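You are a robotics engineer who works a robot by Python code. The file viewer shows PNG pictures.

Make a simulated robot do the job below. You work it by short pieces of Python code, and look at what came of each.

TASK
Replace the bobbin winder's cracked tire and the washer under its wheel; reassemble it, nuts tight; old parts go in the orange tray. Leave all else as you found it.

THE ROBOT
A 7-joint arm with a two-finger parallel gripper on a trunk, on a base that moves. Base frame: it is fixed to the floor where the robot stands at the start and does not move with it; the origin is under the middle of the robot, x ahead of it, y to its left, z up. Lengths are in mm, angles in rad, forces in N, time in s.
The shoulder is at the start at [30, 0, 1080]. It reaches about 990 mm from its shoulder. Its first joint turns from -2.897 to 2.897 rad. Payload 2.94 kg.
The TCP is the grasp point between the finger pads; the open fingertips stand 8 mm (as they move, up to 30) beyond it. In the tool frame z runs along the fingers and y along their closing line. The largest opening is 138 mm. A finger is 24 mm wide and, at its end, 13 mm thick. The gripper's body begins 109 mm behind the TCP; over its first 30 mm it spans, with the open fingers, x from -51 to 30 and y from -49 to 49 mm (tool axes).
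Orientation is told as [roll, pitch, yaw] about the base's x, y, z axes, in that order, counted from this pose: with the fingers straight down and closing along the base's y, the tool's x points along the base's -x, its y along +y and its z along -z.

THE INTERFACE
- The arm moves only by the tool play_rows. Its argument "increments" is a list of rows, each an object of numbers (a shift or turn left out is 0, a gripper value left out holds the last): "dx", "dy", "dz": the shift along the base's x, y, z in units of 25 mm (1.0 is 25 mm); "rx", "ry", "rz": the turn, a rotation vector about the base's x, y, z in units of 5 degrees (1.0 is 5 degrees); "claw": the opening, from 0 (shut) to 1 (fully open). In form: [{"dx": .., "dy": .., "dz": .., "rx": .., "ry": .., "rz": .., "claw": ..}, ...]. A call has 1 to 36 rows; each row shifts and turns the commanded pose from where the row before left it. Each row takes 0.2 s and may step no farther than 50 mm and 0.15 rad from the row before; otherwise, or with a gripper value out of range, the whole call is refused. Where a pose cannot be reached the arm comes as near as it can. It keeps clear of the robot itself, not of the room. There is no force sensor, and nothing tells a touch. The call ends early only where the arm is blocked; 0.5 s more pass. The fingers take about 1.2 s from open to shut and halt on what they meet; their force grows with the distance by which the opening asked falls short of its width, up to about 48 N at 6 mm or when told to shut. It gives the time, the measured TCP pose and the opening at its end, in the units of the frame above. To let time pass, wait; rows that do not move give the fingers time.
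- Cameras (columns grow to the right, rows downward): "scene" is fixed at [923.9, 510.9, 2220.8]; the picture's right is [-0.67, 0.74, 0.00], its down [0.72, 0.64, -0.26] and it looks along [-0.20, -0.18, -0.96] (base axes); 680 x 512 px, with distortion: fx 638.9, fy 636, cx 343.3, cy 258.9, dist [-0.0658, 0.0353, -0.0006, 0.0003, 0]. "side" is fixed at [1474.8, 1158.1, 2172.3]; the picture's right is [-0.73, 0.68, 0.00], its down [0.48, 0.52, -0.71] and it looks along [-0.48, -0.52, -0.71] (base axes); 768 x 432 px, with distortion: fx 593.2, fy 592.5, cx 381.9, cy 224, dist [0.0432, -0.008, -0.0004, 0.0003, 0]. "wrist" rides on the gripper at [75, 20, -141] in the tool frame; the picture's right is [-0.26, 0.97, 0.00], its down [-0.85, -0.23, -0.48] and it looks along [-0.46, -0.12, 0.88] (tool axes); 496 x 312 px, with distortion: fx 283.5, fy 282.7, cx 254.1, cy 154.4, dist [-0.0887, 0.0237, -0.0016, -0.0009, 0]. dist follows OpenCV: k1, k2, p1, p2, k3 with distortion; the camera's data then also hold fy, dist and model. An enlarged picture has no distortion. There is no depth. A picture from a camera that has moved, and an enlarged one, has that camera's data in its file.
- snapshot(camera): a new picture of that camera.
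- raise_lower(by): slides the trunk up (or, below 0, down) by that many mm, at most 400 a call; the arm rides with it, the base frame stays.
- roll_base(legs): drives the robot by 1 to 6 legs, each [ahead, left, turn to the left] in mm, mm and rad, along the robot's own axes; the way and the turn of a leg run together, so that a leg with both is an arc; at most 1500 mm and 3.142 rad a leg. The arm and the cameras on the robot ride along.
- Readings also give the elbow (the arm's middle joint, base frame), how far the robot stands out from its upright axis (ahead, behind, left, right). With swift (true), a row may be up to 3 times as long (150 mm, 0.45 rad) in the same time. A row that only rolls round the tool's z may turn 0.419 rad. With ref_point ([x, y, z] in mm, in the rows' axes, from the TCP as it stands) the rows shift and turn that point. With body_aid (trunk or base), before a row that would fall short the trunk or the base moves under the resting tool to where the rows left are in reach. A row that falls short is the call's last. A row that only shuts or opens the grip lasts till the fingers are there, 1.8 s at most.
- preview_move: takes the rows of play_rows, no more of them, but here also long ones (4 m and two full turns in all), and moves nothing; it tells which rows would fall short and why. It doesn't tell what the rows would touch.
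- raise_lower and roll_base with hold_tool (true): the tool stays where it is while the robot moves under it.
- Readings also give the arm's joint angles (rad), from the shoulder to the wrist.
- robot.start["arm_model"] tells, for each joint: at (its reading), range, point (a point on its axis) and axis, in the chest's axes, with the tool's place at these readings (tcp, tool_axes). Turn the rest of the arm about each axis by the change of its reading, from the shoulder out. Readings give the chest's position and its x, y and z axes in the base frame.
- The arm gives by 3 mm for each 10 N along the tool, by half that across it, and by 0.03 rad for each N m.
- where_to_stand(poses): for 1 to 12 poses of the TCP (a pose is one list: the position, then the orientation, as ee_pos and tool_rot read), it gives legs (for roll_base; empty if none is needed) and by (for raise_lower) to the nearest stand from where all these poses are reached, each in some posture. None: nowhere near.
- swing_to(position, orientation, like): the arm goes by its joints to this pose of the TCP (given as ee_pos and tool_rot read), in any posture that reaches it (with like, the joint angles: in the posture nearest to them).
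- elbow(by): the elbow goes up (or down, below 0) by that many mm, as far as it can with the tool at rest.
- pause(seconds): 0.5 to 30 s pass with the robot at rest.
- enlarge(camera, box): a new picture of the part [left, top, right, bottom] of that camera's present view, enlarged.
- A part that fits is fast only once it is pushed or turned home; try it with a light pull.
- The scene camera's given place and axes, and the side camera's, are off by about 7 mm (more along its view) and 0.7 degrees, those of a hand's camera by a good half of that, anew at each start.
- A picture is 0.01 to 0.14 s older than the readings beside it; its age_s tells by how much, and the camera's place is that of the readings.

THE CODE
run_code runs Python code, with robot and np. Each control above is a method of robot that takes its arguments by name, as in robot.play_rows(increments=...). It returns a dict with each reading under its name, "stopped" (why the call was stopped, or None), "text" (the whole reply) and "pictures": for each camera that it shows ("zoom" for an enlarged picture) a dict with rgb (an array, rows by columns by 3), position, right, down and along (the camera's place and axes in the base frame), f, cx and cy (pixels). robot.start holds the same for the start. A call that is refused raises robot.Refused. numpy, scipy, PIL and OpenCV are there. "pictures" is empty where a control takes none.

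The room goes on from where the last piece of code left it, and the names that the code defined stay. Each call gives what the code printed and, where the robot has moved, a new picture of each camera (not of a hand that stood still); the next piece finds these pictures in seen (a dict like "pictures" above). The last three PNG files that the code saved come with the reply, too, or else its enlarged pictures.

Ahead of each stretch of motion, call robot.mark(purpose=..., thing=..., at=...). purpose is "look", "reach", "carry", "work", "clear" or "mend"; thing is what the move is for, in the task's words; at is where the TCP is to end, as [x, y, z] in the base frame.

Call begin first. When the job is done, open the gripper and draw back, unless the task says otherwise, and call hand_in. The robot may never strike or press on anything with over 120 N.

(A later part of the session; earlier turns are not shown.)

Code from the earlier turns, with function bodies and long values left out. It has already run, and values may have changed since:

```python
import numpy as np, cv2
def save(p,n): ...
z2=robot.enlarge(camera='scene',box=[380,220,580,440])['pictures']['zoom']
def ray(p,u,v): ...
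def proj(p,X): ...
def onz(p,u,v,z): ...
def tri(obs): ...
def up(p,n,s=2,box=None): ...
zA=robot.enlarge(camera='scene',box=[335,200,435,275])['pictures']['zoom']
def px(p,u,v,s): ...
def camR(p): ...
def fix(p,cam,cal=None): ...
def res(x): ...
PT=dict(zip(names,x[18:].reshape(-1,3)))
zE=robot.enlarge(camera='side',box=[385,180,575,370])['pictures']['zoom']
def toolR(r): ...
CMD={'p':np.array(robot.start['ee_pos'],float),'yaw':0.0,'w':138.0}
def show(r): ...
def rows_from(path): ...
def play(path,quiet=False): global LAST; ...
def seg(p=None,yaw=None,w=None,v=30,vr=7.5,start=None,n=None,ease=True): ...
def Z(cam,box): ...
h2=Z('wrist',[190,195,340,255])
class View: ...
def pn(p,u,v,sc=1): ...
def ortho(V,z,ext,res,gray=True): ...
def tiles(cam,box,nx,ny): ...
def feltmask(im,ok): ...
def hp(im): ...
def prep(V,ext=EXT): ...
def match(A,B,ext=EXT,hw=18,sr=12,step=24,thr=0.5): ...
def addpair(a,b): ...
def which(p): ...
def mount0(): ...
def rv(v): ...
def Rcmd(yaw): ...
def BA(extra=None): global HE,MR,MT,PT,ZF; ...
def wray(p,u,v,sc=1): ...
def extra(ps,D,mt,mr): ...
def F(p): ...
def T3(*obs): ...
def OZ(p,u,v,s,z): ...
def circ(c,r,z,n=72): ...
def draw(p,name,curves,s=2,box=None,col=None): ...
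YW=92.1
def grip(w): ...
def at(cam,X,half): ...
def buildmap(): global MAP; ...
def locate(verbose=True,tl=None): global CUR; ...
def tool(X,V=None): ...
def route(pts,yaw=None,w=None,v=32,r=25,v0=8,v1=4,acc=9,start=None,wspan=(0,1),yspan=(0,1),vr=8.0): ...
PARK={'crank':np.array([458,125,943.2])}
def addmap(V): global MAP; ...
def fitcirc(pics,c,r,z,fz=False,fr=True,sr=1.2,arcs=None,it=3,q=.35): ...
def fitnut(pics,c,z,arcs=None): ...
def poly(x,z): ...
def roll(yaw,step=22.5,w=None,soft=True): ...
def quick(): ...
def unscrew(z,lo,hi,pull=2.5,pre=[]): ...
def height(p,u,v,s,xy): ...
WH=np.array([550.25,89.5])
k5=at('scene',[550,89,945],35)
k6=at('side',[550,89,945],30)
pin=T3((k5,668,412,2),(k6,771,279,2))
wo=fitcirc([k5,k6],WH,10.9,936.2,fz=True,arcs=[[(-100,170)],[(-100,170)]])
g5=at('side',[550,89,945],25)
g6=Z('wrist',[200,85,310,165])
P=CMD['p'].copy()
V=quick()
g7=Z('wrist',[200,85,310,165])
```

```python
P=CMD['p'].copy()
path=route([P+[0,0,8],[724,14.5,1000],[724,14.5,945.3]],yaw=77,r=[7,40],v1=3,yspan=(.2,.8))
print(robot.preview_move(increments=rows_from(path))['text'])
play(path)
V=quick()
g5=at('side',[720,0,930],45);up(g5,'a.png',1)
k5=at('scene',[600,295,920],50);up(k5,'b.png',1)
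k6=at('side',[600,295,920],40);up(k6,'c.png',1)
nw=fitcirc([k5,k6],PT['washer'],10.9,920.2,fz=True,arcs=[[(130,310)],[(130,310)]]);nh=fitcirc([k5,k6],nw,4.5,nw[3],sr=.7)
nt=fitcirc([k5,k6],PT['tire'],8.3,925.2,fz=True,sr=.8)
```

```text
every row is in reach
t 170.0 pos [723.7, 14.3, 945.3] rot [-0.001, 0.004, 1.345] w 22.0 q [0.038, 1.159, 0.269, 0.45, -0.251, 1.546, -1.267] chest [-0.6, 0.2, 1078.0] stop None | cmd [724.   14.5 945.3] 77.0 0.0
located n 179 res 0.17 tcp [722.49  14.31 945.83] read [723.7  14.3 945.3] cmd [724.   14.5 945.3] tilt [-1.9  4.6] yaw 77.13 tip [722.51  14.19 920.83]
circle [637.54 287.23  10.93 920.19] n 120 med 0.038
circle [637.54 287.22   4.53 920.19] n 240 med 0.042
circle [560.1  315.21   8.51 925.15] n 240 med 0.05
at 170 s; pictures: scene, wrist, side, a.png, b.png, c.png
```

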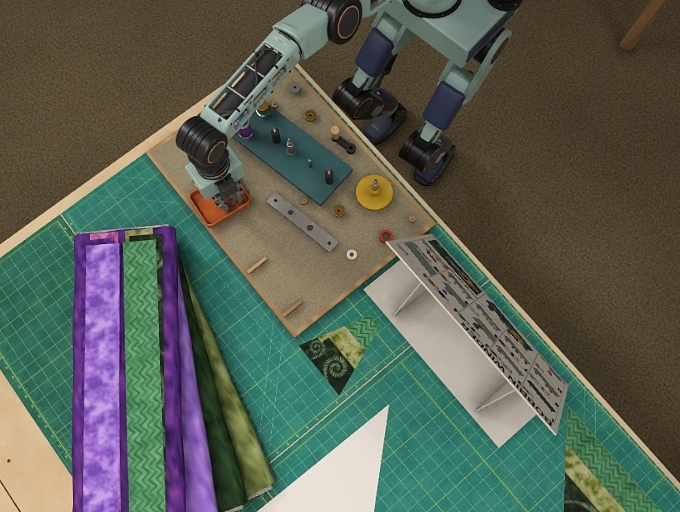

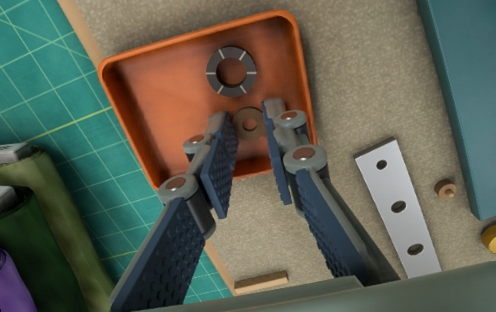

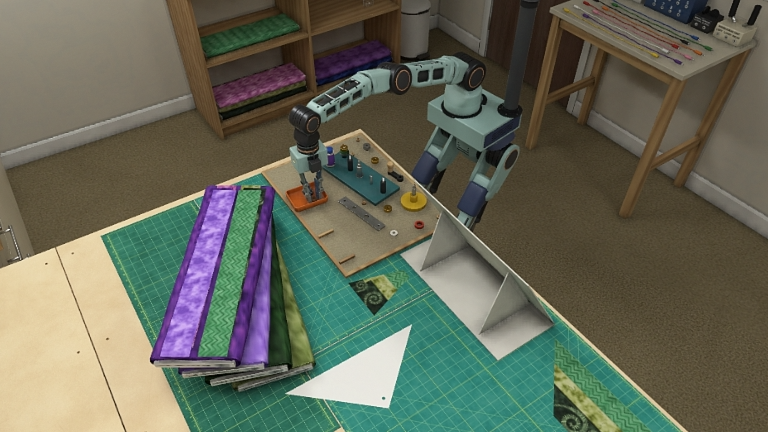

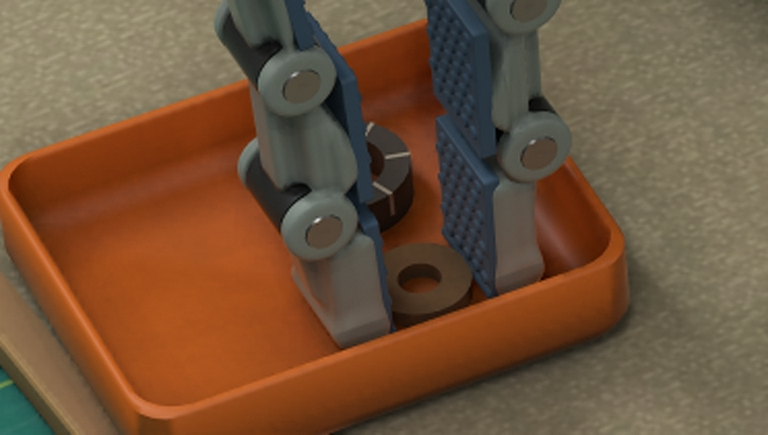

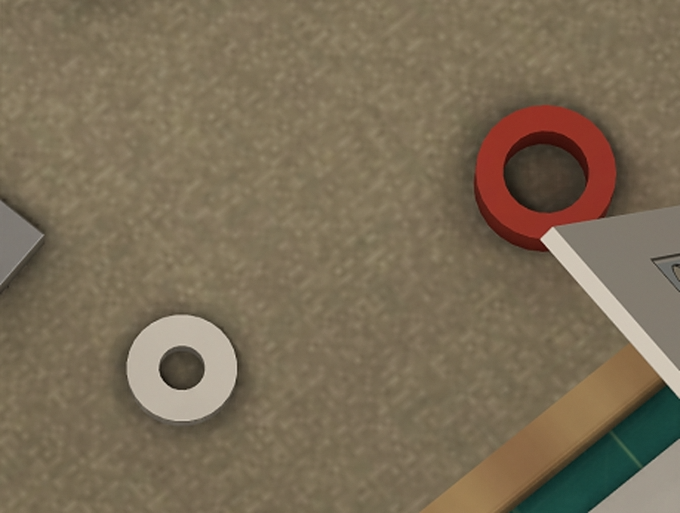

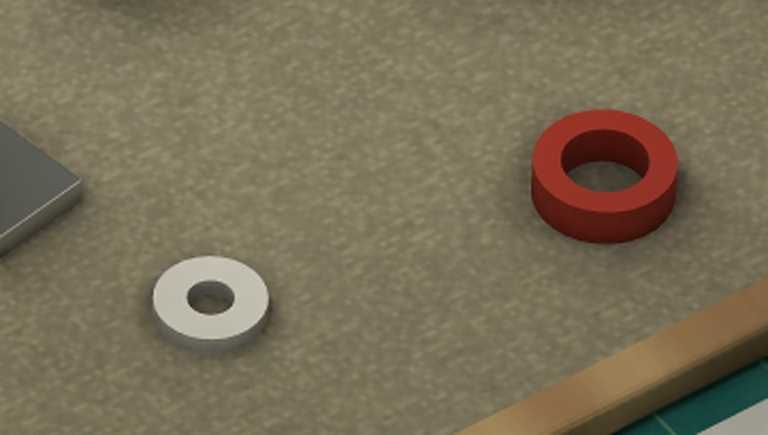

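```python
ct=T3((zA,516,433,1.5),(zE,470,3,2));print(ct)
ct2=T3((z2,517,501,1),(zE,992,485,2));print(ct2)
for z in(910,914):print('bottom',OZ(zA,988,346,1.5,z),OZ(h2,1345,665,3,z))
# edge points from the scene view, on the plane through the side camera and the edge seen there
o,d1=ray(*px(F(zE),470,8,2));_,d2=ray(*px(F(zE),592,143,2));n=np.cross(d1,d2)
for u,v in((524,424),(700,395),(850,369),(988,346)):
    o2,d=ray(*px(F(zA),u,v,1.5));print((o2+d*((o-o2)@n)/(d@n)).round(1))
c0=OZ(zA,988,346,1.5,912);c1=ct[0]
for z in(1000,1050,1075,1100,1130,1169):print(z,(c0+(c1-c0)*(z-c0[2])/(c1[2]-c0[2])).round(1))
# gripper outline: enlarge where it stands now
gg=at('side',CMD['p']+[0,0,190],130);up(gg,'a.png',2)
Rt=CUR.Rtool;t=CUR.t
def box(x0,x1,y0,y1,z0,z1):
    c=[(x0,y0,z0),(x1,y0,z0),(x1,y1,z0),(x0,y1,z0),(x0,y0,z0),(x0,y0,z1),(x1,y0,z1),(x1,y1,z1),(x0,y1,z1),(x0,y0,z1)]
    return np.array([t+Rt@np.array(k,float) for k in c])
draw(gg,'a.png',[box(-30,30,-49,49,-113,-173),box(-51,-28,-16,16,-118,-158),circ(t,45,t[2]+200),circ(t,50,t[2]+230)])
```

```text
(array([ 636.35,  360.35, 1169.21]), array([0.13, 0.13]))
(array([ 698.66,  775.02, 1170.19]), array([0.08, 0.08]))
bottom [486.05 383.01 910.  ] [488.66 383.33 910.  ]
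bottom [487.37 383.43 914.  ] [489.1  378.93 914.  ]
[ 631.1  358.7 1157.9]
[ 585.5  367.8 1083.7]
[ 540.9  376.5 1011.1]
[494.6 385.7 935.8]
1000 [ 537.9  375.4 1000. ]
1050 [ 567.   370.9 1050. ]
1075 [ 581.5  368.7 1075. ]
1100 [ 596.1  366.5 1100. ]
1130 [ 613.5  363.8 1130. ]
1169 [ 636.2  360.4 1169. ]
at 170 s; pictures: a.png
```

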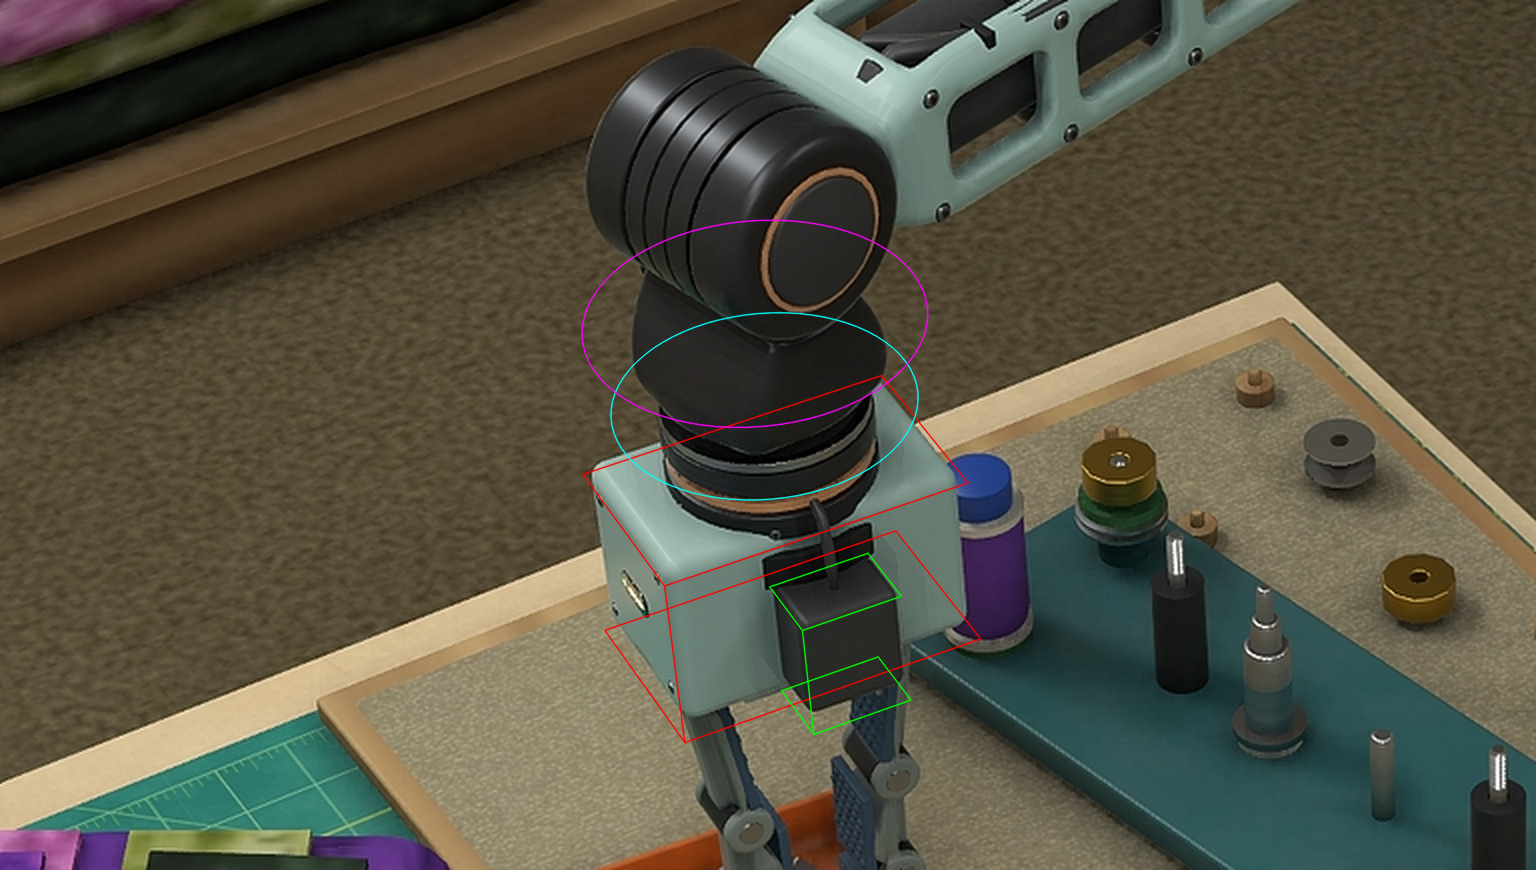

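```python
robot.mark(purpose='clear',thing='old washer',at=[724,14.5,975])
grip(32)
robot.mark(purpose='reach',thing='new washer',at=[637.5,287.2,941.6])
path=route([[724,14.5,1000],[638.2,287.3,1000],[638.2,287.3,944]],yaw=YW,w=34,r=[35,40],v=40,v1=3,yspan=(.2,.8),wspan=(.2,.6))
print(robot.preview_move(increments=rows_from(path))['text'])
play(path)
V=locate()
g5=at('side',[637.5,287.2,930],25);up(g5,'a.png',1)
g6=Z('wrist',[200,85,310,165]);g6['V']=V;up(g6,'b.png',1)
k7=at('scene',[725,-10,925],70);up(k7,'c.png',1)
fitcirc([g6],nw,4.5,920.19,sr=.9)
```

```text
t 170.6 pos [723.9, 14.5, 945.3] rot [-0.001, 0.004, 1.345] w 31.4 q [0.038, 1.161, 0.269, 0.449, -0.251, 1.546, -1.267] chest [-0.5, 0.3, 1078.0] stop None | cmd [724.   14.5 945.3] 77.0 32
every row is in reach
t 174.0 pos [639.4, 286.6, 944.0] rot [0.0, 0.002, 1.607] w 32.8 q [-0.309, 1.028, 0.372, 0.74, -0.321, 1.415, -1.047] chest [-0.5, 0.3, 1078.8] stop None | cmd [638.2 287.3 944. ] 92.1 34.0
located n 296 res 0.21 tcp [637.81 286.5  944.09] read [639.4 286.6 944. ] cmd [638.2 287.3 944. ] tilt [0.1 2. ] yaw 92.04 tip [637.81 286.45 919.09]
circle [637.45 287.18   4.53 920.19] n 120 med 0.026
at 174 s; pictures: scene, wrist, side, a.png, b.png, c.png
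```

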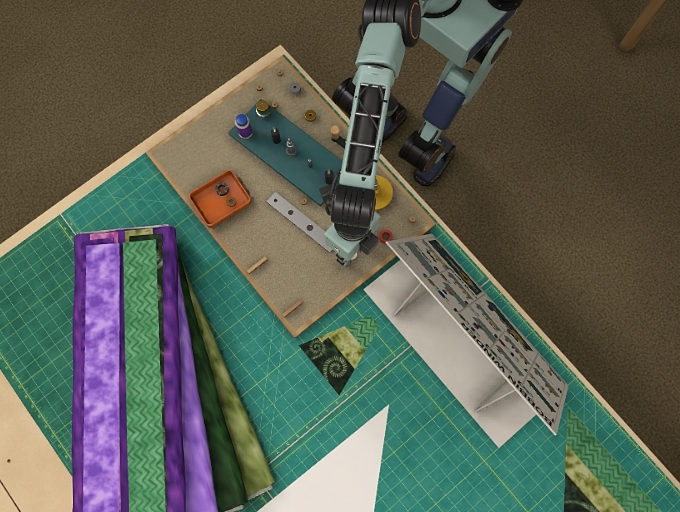

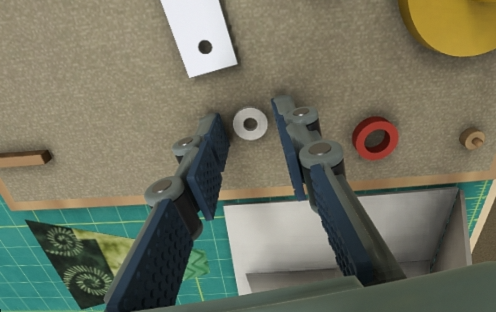

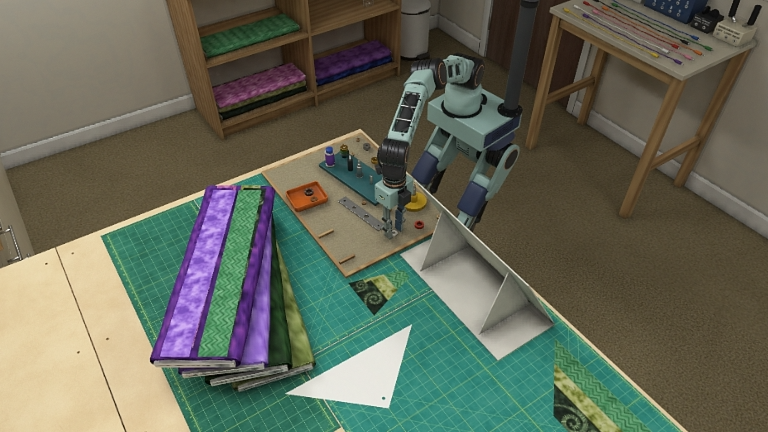

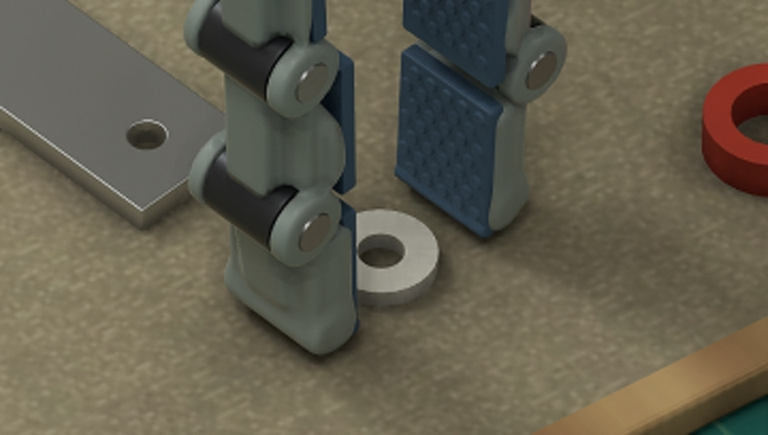

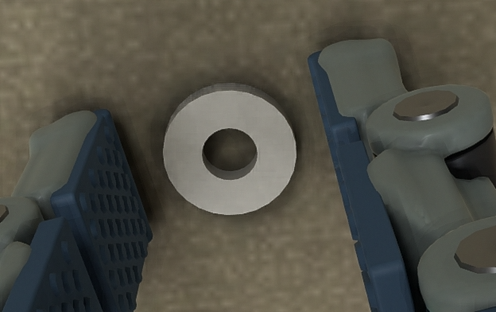

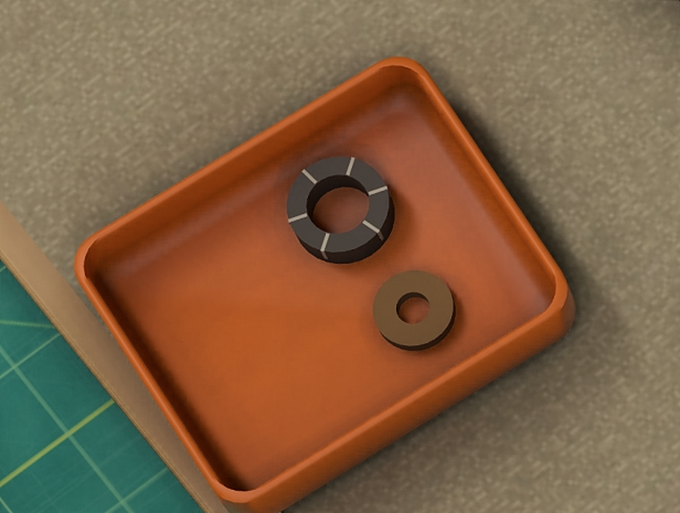

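```python
play([(CMD['p']+[-.2,.7,-2.5],YW,34)],quiet=True)
grip(0)
V=quick()
g6=Z('wrist',[200,85,310,165]);g6['V']=V
x=fitcirc([g6],nw,4.5,920.19,sr=1.2);WIN=tool([x[0],x[1],x[3]]);print('in hand',WIN)
PIN=np.array([550.35,89.7])
robot.mark(purpose='carry',thing='new washer',at=[PIN[0],PIN[1],957.6])
P=CMD['p'].copy()
play(route([[P[0],P[1],1035],[550.8,89.6,1035],[550.8,89.6,996]],r=[60,22],v0=4,v1=4))
V=locate()
g5=at('side',[550,89,965],25);up(g5,'a.png',2)
g6=Z('wrist',[200,75,310,165]);g6['V']=V;up(g6,'b.png',2)
c=V.t+V.Rtool@WIN;print(c)
x=fitcirc([g5,g6],c,4.5,c[2],fz=True,arcs=[[(70,230)],None]);print(tool([x[0],x[1],x[3]]))
```

```text
t 175.3 pos [639.0, 286.0, 941.4] rot [0.0, 0.002, 1.607] w 22.1 q [-0.309, 1.03, 0.372, 0.744, -0.321, 1.41, -1.045] chest [-0.5, 0.3, 1078.8] stop None | cmd [638.  288.  941.5] 92.1 0
located n 302 res 0.21 tcp [637.81 287.41 941.75] read [639.  286.  941.4] cmd [638.  288.  941.5] tilt [-0.8  0.2] yaw 92.05 tip [637.83 287.4  916.75]
circle [637.93 287.81   4.55 920.19] n 120 med 0.036
in hand [-0.41 -0.12 21.56]
t 178.6 pos [549.7, 88.8, 997.3] rot [0.0, 0.002, 1.607] w 22.1 q [0.11, 0.504, 0.391, 1.524, -0.204, 1.155, -1.286] chest [-0.6, 0.3, 1078.8] stop None | cmd [550.8  89.6 996. ] 92.1 0.0
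located n 511 res 0.25 tcp [550.11  89.42 997.01] read [549.7  88.8 997.3] cmd [550.8  89.6 996. ] tilt [-0.7  1.3] yaw 92.04 tip [550.12  89.39 972.01]
[550.2273155   89.80784976 975.44631827]
circle [550.11  89.27   4.51 976.75] n 173 med 0.039
[1.300e-01 1.000e-02 2.026e+01]
at 179 s; pictures: scene, wrist, side, a.png, b.png
```

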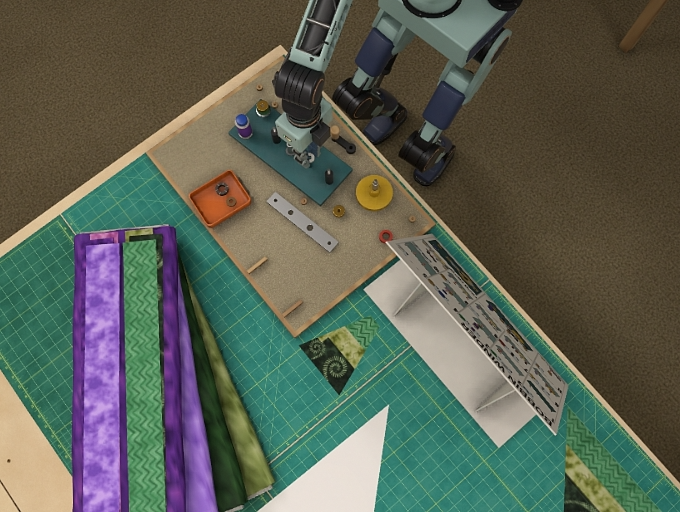

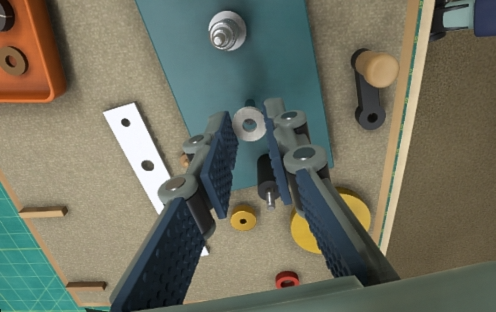

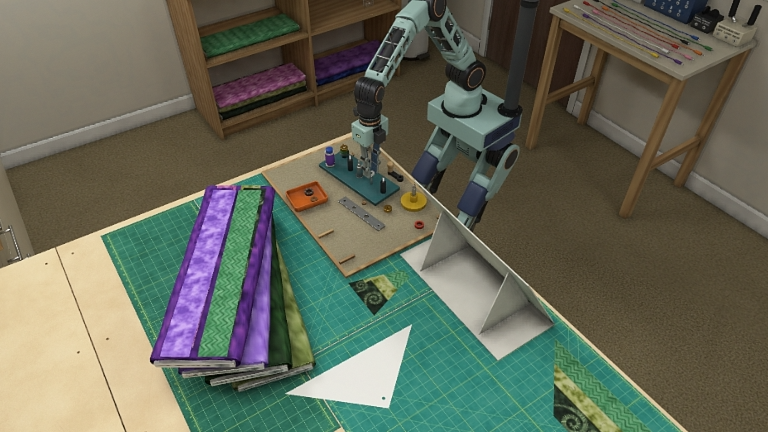

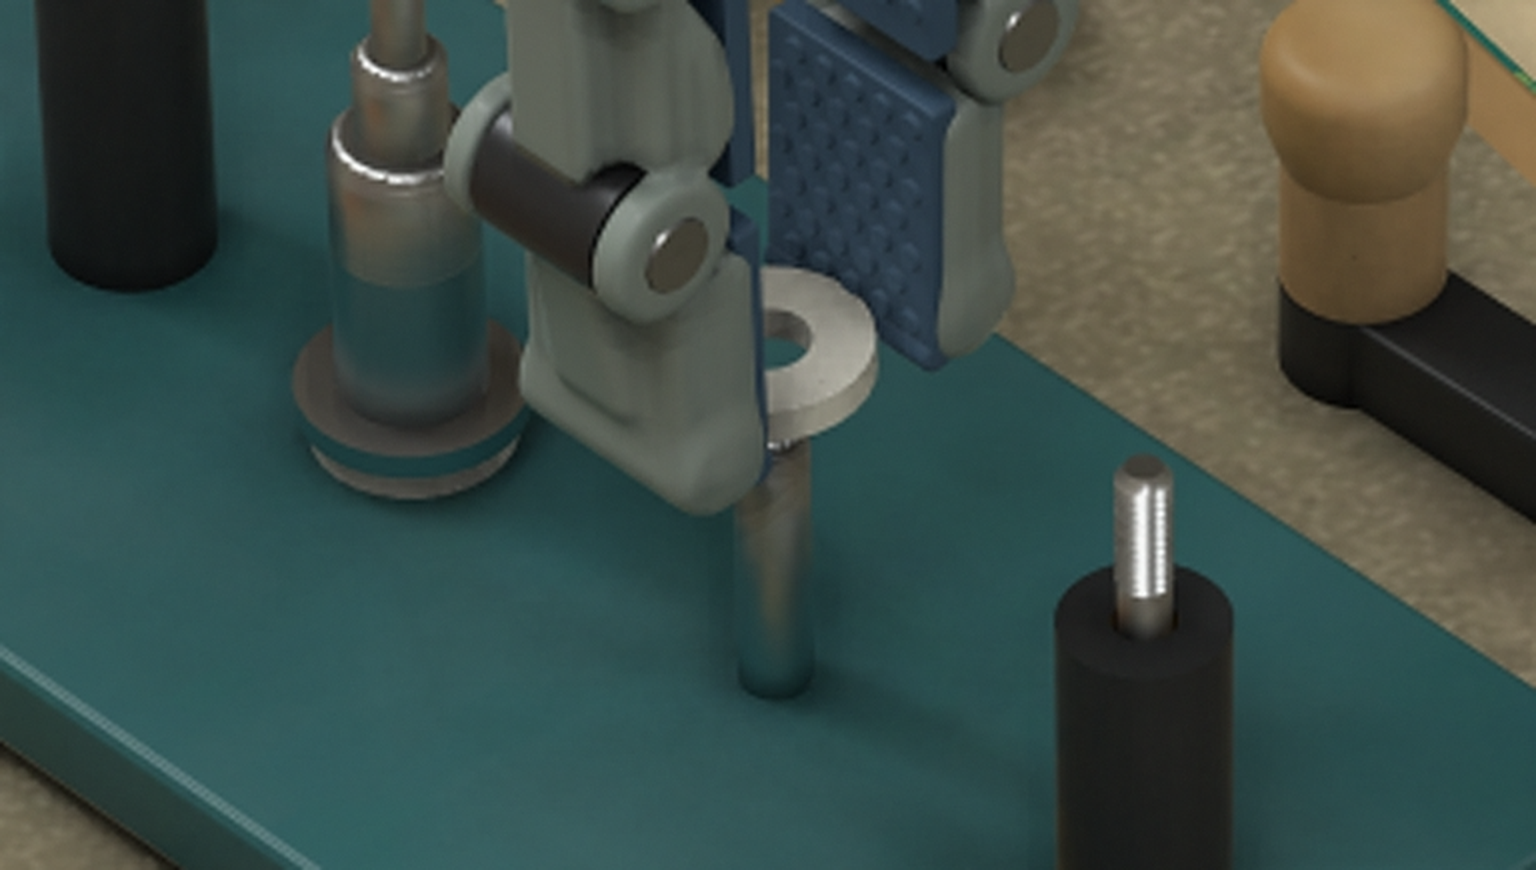

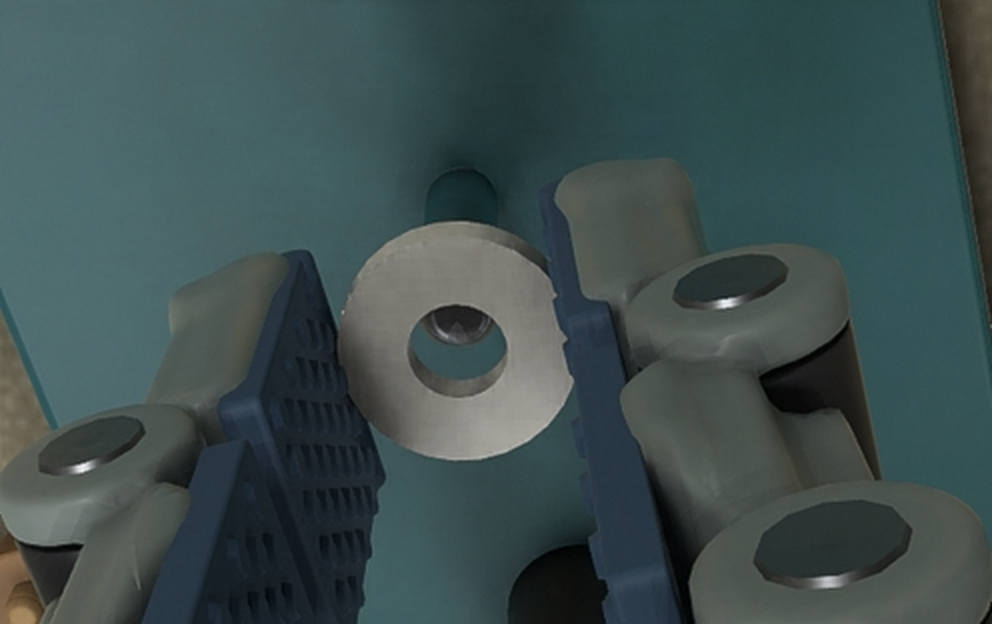

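```python
cur=[circ(x,4.5,x[3]),circ(x,10.92,x[3]),circ(x,10.92,x[3]-4),circ(x,4.5,x[3]-4),circ(PIN,4,932),circ(PIN,2.7,966.4)]
g8=Z('wrist',[222,98,278,148]);g8['V']=V
draw(g5,'a.png',cur,3,box=(900,300,1500,900));draw(g8,'b.png',cur,3)
```

```text
at 179 s; pictures: a.png, b.png
```

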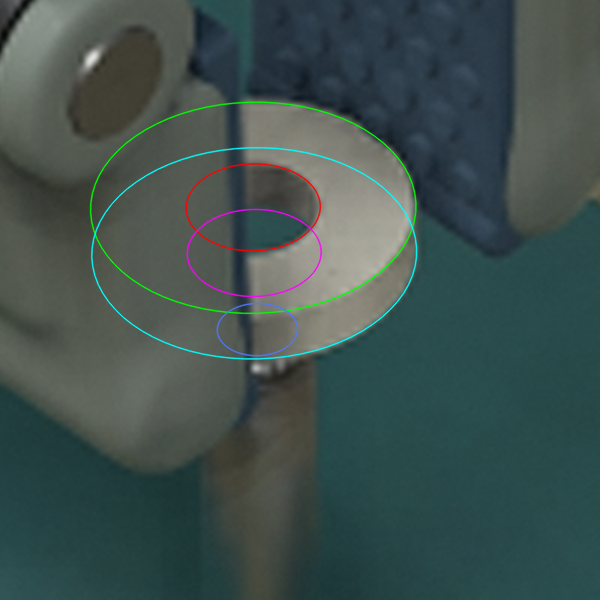

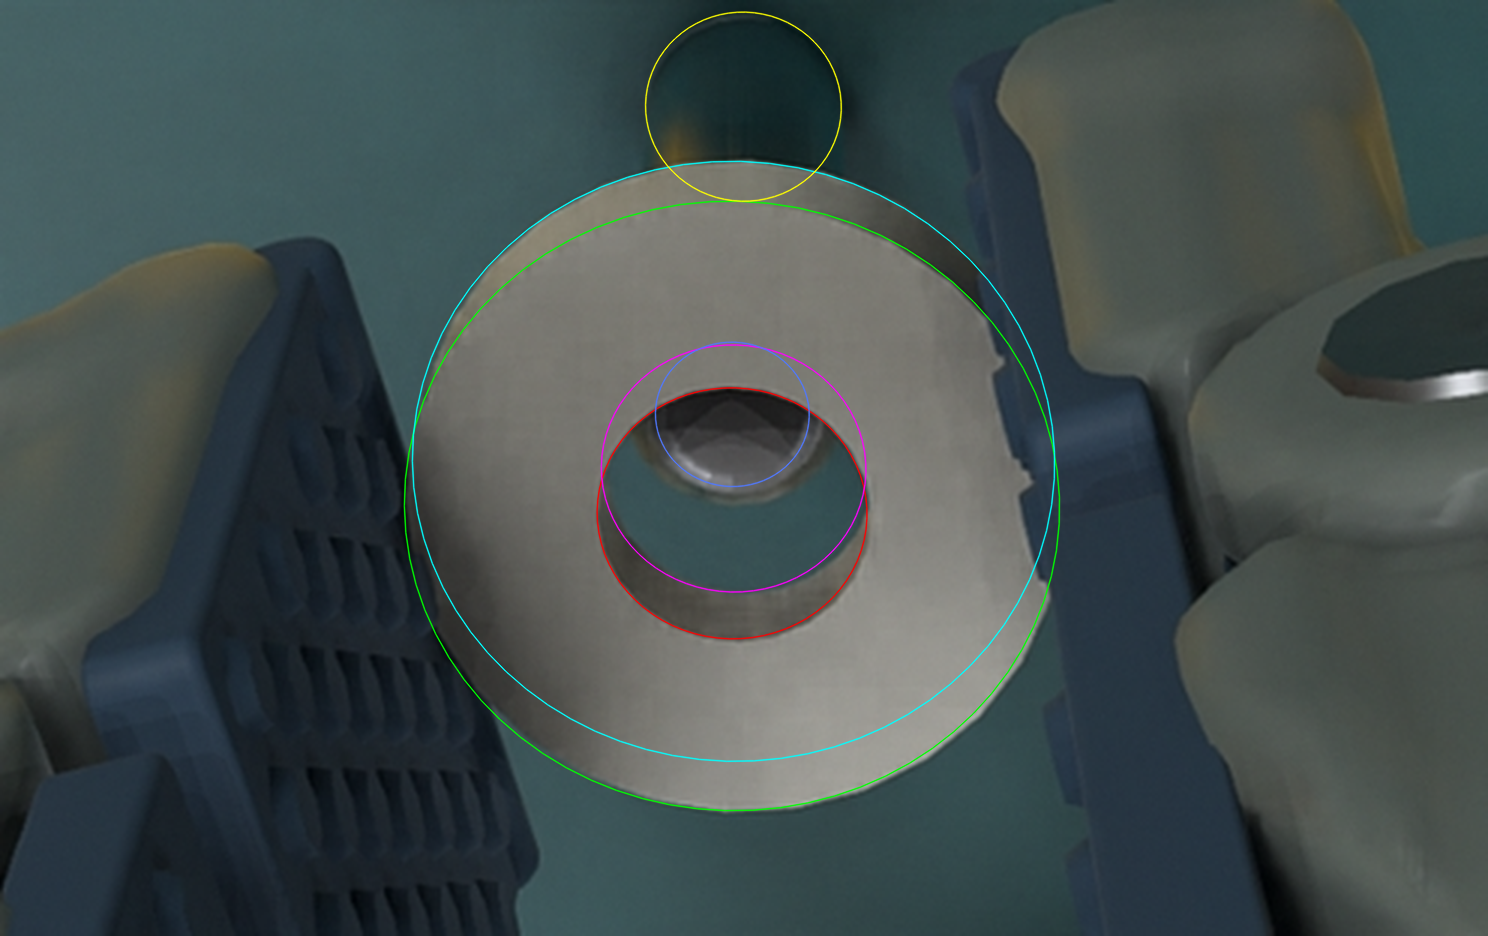

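```python
P=CMD['p']+[.25,.5,0]
play([(P+[0,0,dz],YW,0) for dz in(-3,-5.5,-8,-11)])
V=quick()
g8=Z('wrist',[222,98,278,148]);g8['V']=V
c=V.t+V.Rtool@np.array([.13,0,20.26])
draw(g8,'b.png',[circ(c,4.5,c[2]),circ(c,10.92,c[2]),circ(PIN,2.7,966.4)],1)
```

```text
t 179.8 pos [551.7, 88.0, 985.8] rot [0.0, 0.002, 1.607] w 22.1 q [0.106, 0.518, 0.387, 1.536, -0.209, 1.129, -1.281] chest [-0.6, 0.3, 1078.8] stop None | cmd [551.05  90.1  985.  ] 92.1 0
located n 490 res 0.32 tcp [550.95  90.05 986.13] read [551.7  88.  985.8] cmd [551.05  90.1  985.  ] tilt [-1.   1.8] yaw 92.05 tip [550.98  90.   961.13]
at 180 s; pictures: scene, wrist, side, b.png
```

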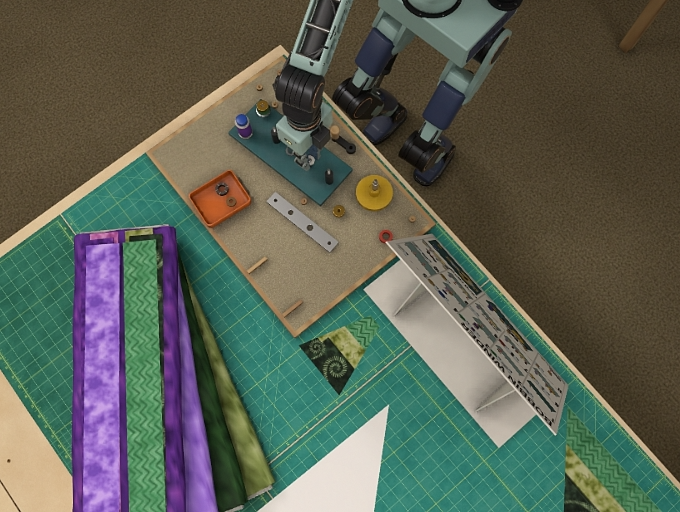

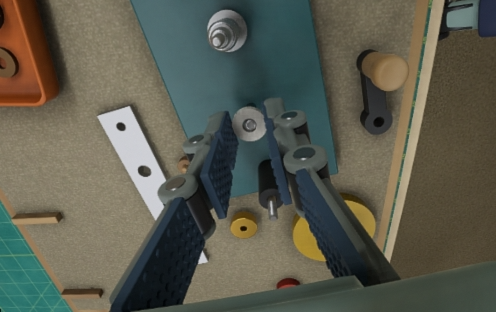

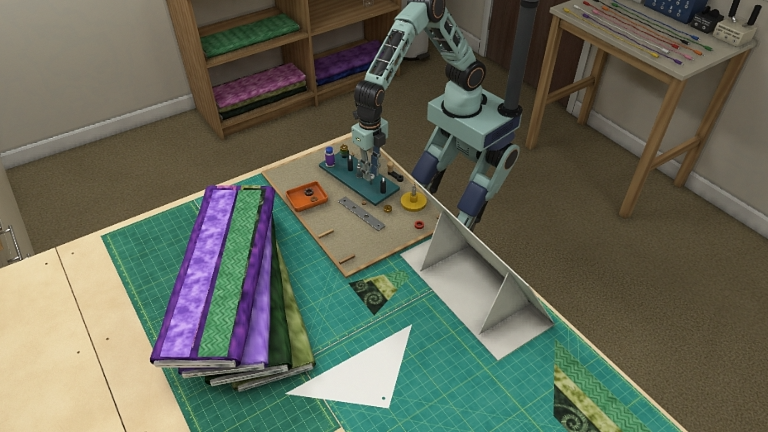

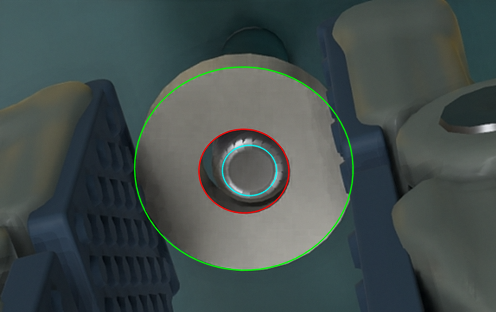

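```python
P=CMD['p']+[-.4,-.1,0]
play([(np.array([P[0],P[1],z]),YW,0) for z in(980,973,966,961,958,956.9)])
robot.mark(purpose='clear',thing='new washer',at=[550.6,90,1025])
grip(33)
robot.mark(purpose='reach',thing='wheel',at=[502,232,959.8])
play(route([[P[0],P[1],1042],[502.3,231.8,1042],[502.3,231.8,959.5]],w=38,r=[25,22],v1=4,wspan=(.3,.6)))
V=locate()
k6=at('side',[550,89,945],30);up(k6,'a.png',1)
k5=at('scene',[550,89,945],35)
g5=at('side',[502,232,950],45);up(g5,'c.png',1)
g6=Z('wrist',[160,50,350,230]);g6['V']=V;up(g6,'b.png',1)
wo=fitcirc([k5,k6],PIN,10.9,936.1,fz=True,arcs=[[(-100,170)],[(-100,170)]])
wt=fitcirc([g5,g6],[502,231.7],39.9,928.1,fz=True,arcs=[[(-20,100)],[(215,320)]])
```

```text
t 181.3 pos [551.5, 89.0, 956.7] rot [0.0, 0.002, 1.607] w 22.1 q [0.101, 0.548, 0.379, 1.574, -0.223, 1.063, -1.271] chest [-0.5, 0.3, 1078.8] stop None | cmd [550.65  90.   956.9 ] 92.1 0
t 181.9 pos [551.4, 89.0, 956.7] rot [0.0, 0.002, 1.607] w 32.7 q [0.101, 0.548, 0.379, 1.574, -0.223, 1.063, -1.269] chest [-0.5, 0.3, 1078.8] stop None | cmd [550.65  90.   956.9 ] 92.1 33
t 184.9 pos [503.0, 231.4, 960.3] rot [-0.005, 0.002, 1.608] w 37.5 q [-0.15, 0.543, 0.424, 1.585, -0.248, 1.065, -0.967] chest [-0.5, 0.3, 1078.8] stop None | cmd [502.3 231.8 959.5] 92.1 38.0
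located n 246 res 0.16 tcp [502.44 231.13 960.23] read [503.  231.4 960.3] cmd [502.3 231.8 959.5] tilt [-3.3  1.2] yaw 92.03 tip [502.52 231.11 935.23]
circle [550.7   90.    10.94 936.01] n 180 med 0.04
circle [502.09 231.89  39.98 928.36] n 75 med 0.052
at 185 s; pictures: scene, wrist, side, a.png, c.png, b.png
```

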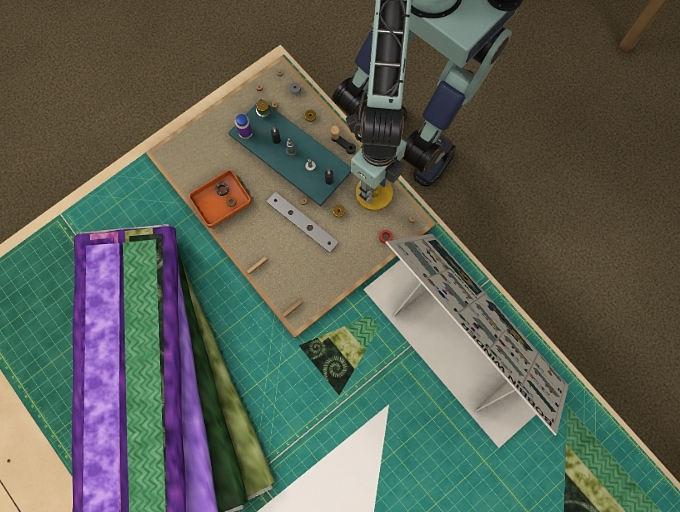

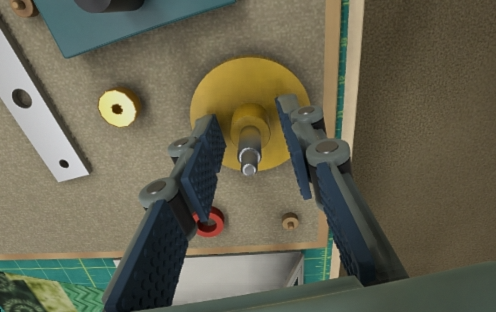

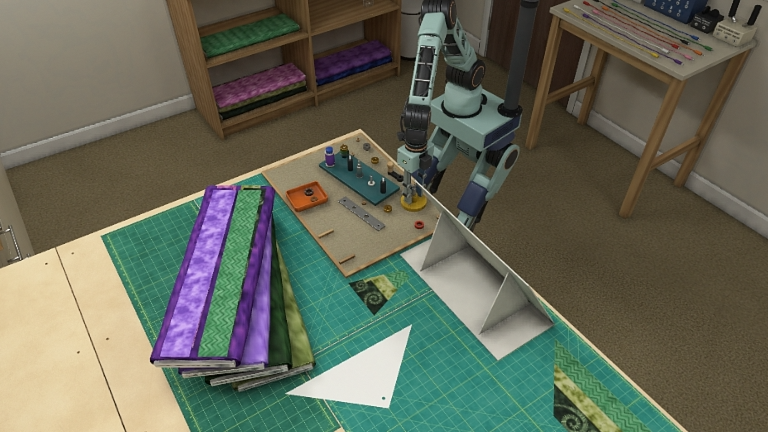

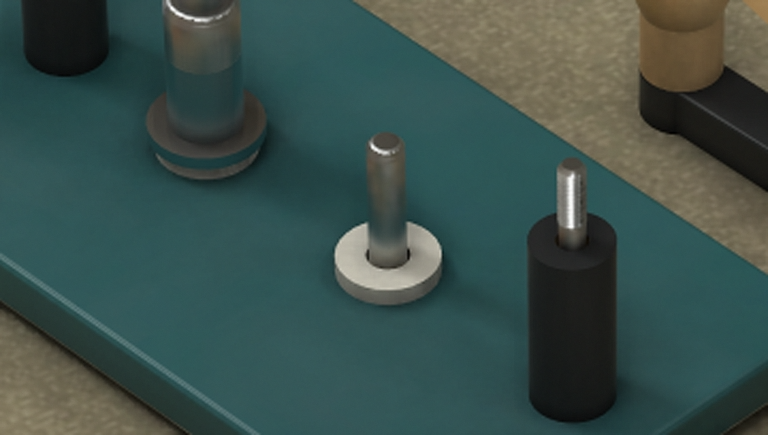

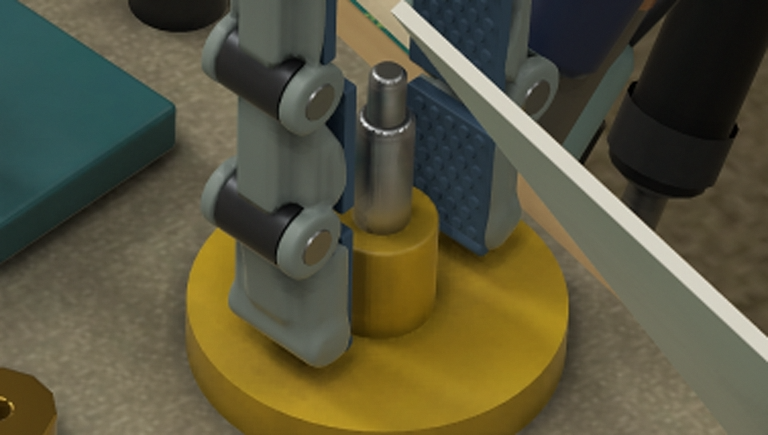

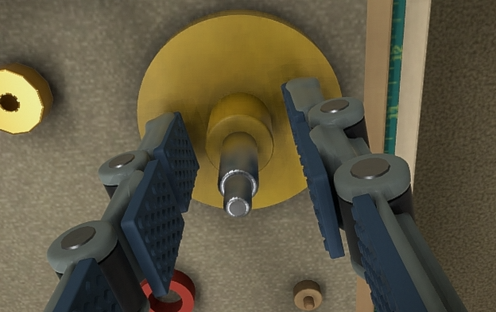

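```python
Q=CMD['p']+[-.3,.7,0]
play([(Q,YW,32),(Q,YW,0)])
robot.mark(purpose='carry',thing='wheel',at=[PIN[0],PIN[1],980])
play(route([[Q[0],Q[1],1050],[550.8,89.7,1050],[550.8,89.7,1014]],r=[25,9],v=26,v0=4,v1=3))
V=locate()
g5=at('side',[550,89,985],45);up(g5,'a.png',2)
g6=Z('wrist',[160,40,350,230]);g6['V']=V;up(g6,'b.png',2)
c=V.t+V.Rtool@np.array([0,0,31.9])
wt=fitcirc([g5,g6],c,39.95,c[2],fz=True,arcs=[[(-30,60),(170,200)],[(215,320)]])
wb=fitcirc([g5],wt,39.95,wt[3]-12,fz=True,fr=False,arcs=[[(-30,60)]])
```

```text
t 186.1 pos [503.3, 233.7, 960.8] rot [-0.005, 0.002, 1.608] w 24.0 q [-0.152, 0.543, 0.424, 1.581, -0.248, 1.068, -0.963] chest [-0.6, 0.3, 1078.8] stop None | cmd [502.  232.5 959.5] 92.1 0
t 189.4 pos [551.1, 90.0, 1013.6] rot [-0.005, 0.002, 1.608] w 24.0 q [0.103, 0.485, 0.384, 1.499, -0.192, 1.19, -1.295] chest [-0.4, 0.3, 1078.8] stop None | cmd [ 550.8   89.7 1014. ] 92.1 0.0
located n 588 res 0.26 tcp [ 550.32   89.78 1013.83] read [ 551.1   90.  1013.6] cmd [ 550.8   89.7 1014. ] tilt [-3.6  1.2] yaw 92.05 tip [550.41  89.76 988.83]
circle [550.46  89.33  39.89 980.66] n 68 med 0.037
circle [547.95  86.36  39.95 965.32] n 27 med 0.029
at 189 s; pictures: scene, wrist, side, a.png, b.png
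```

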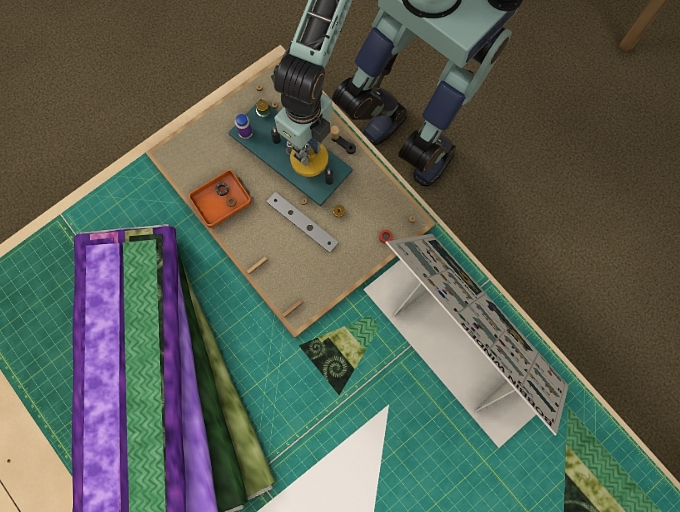

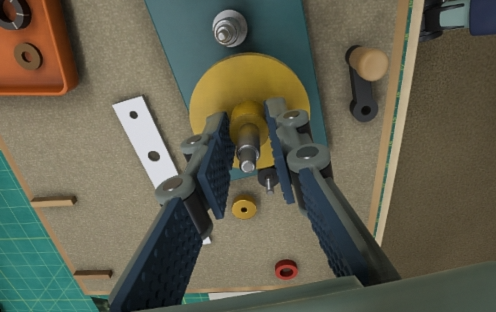

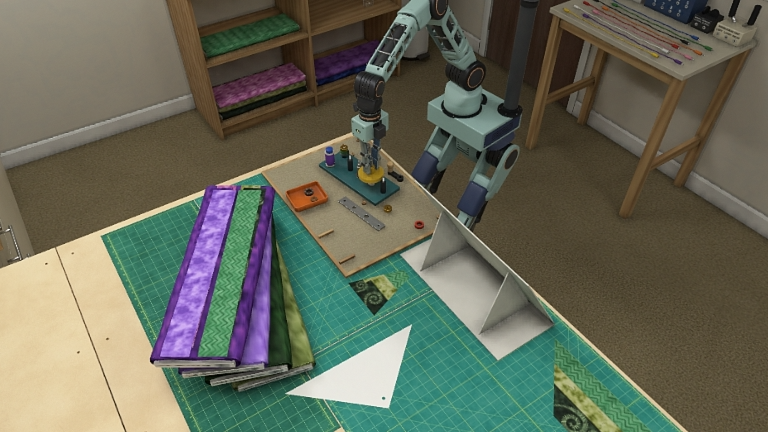

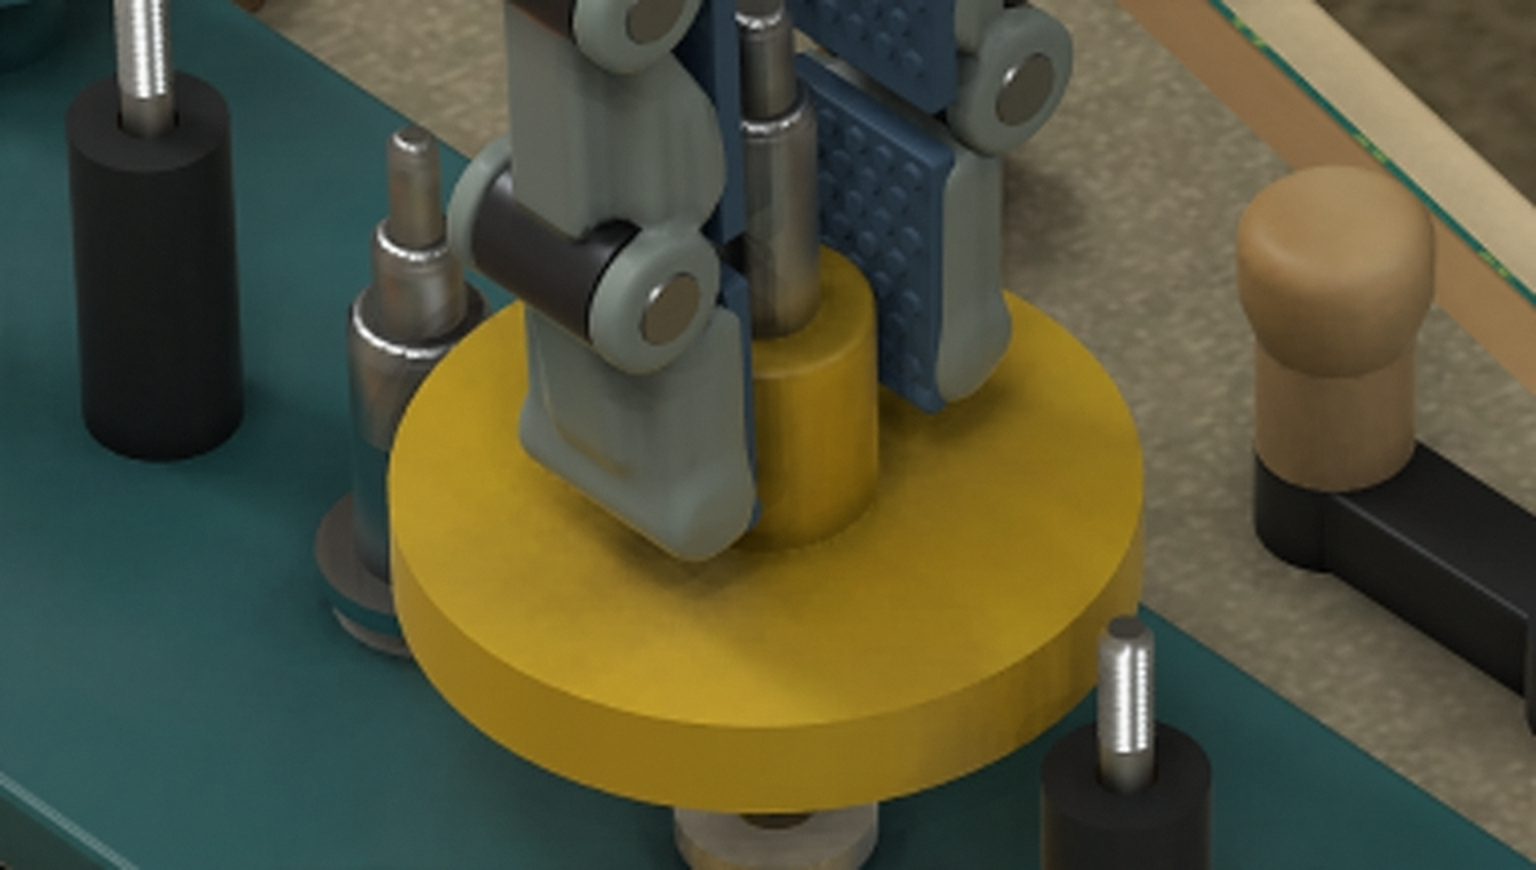

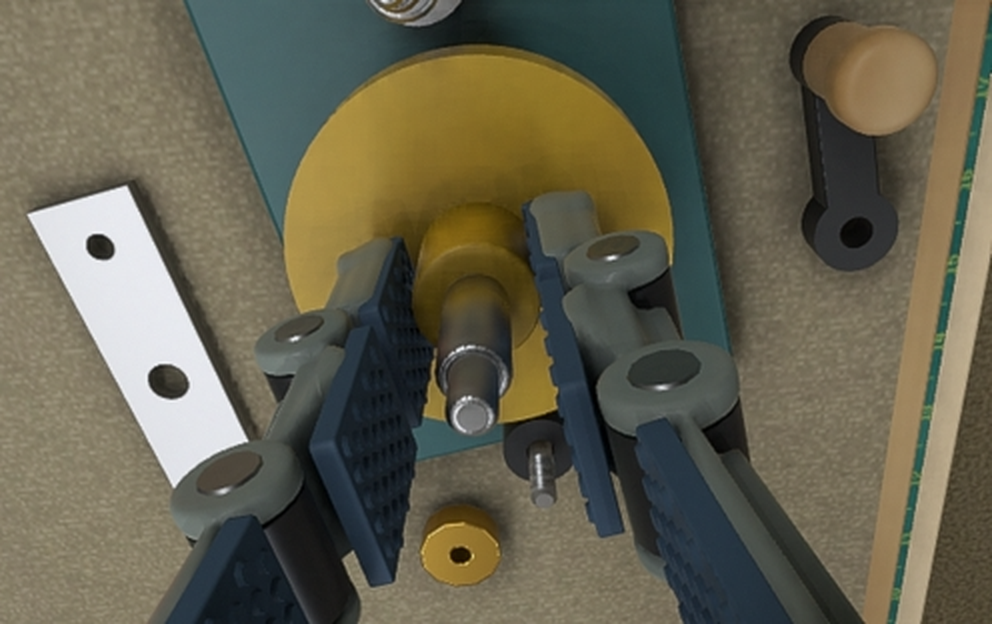

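```python
P=CMD['p']+[-.1,.4,0]
play([(P+[0,0,dz],YW,0) for dz in(-1.5,-3.5,-6,-9)])
V=quick();lag=V.t[2]-CMD['p'][2];print('lag',lag)
g5=at('side',[550,89,985],45);g6=Z('wrist',[160,40,350,230]);g6['V']=V
c=V.t+V.Rtool@np.array([0,0,33.1])
wt=fitcirc([g5,g6],c,39.95,c[2],fz=True,arcs=[[(-30,60),(170,200)],[(215,320)]])
if lag<1.2 and wt[3]<972.5:
    dz=948.05-wt[3]-.3;P=CMD['p'].copy()
    play([(P+[0,0,dz*k],YW,0) for k in(.2,.45,.7,.88,.96,1)])
    V=quick()
    g5=at('side',[550,89,965],45);g6=Z('wrist',[160,40,350,230]);g6['V']=V
    wt=fitcirc([g5,g6],PIN,39.95,948.05,fz=True,arcs=[[(-30,60),(170,200)],[(215,320)]])
up(g5,'a.png',1)
```

```text
t 190.6 pos [551.0, 89.1, 1005.7] rot [-0.003, 0.002, 1.606] w 24.0 q [0.101, 0.494, 0.382, 1.51, -0.195, 1.173, -1.292] chest [-0.3, 0.3, 1078.8] stop None | cmd [ 550.7   90.1 1005. ] 92.1 0
located n 600 res 0.33 tcp [ 550.71   90.45 1006.01] read [ 551.    89.1 1005.7] cmd [ 550.7   90.1 1005. ] tilt [-3.3  1.5] yaw 92.03 tip [550.79  90.42 981.01]
lag 1.0117744548279006
circle [550.88  89.92  39.87 972.73] n 70 med 0.063
at 191 s; pictures: scene, wrist, side, a.png
```

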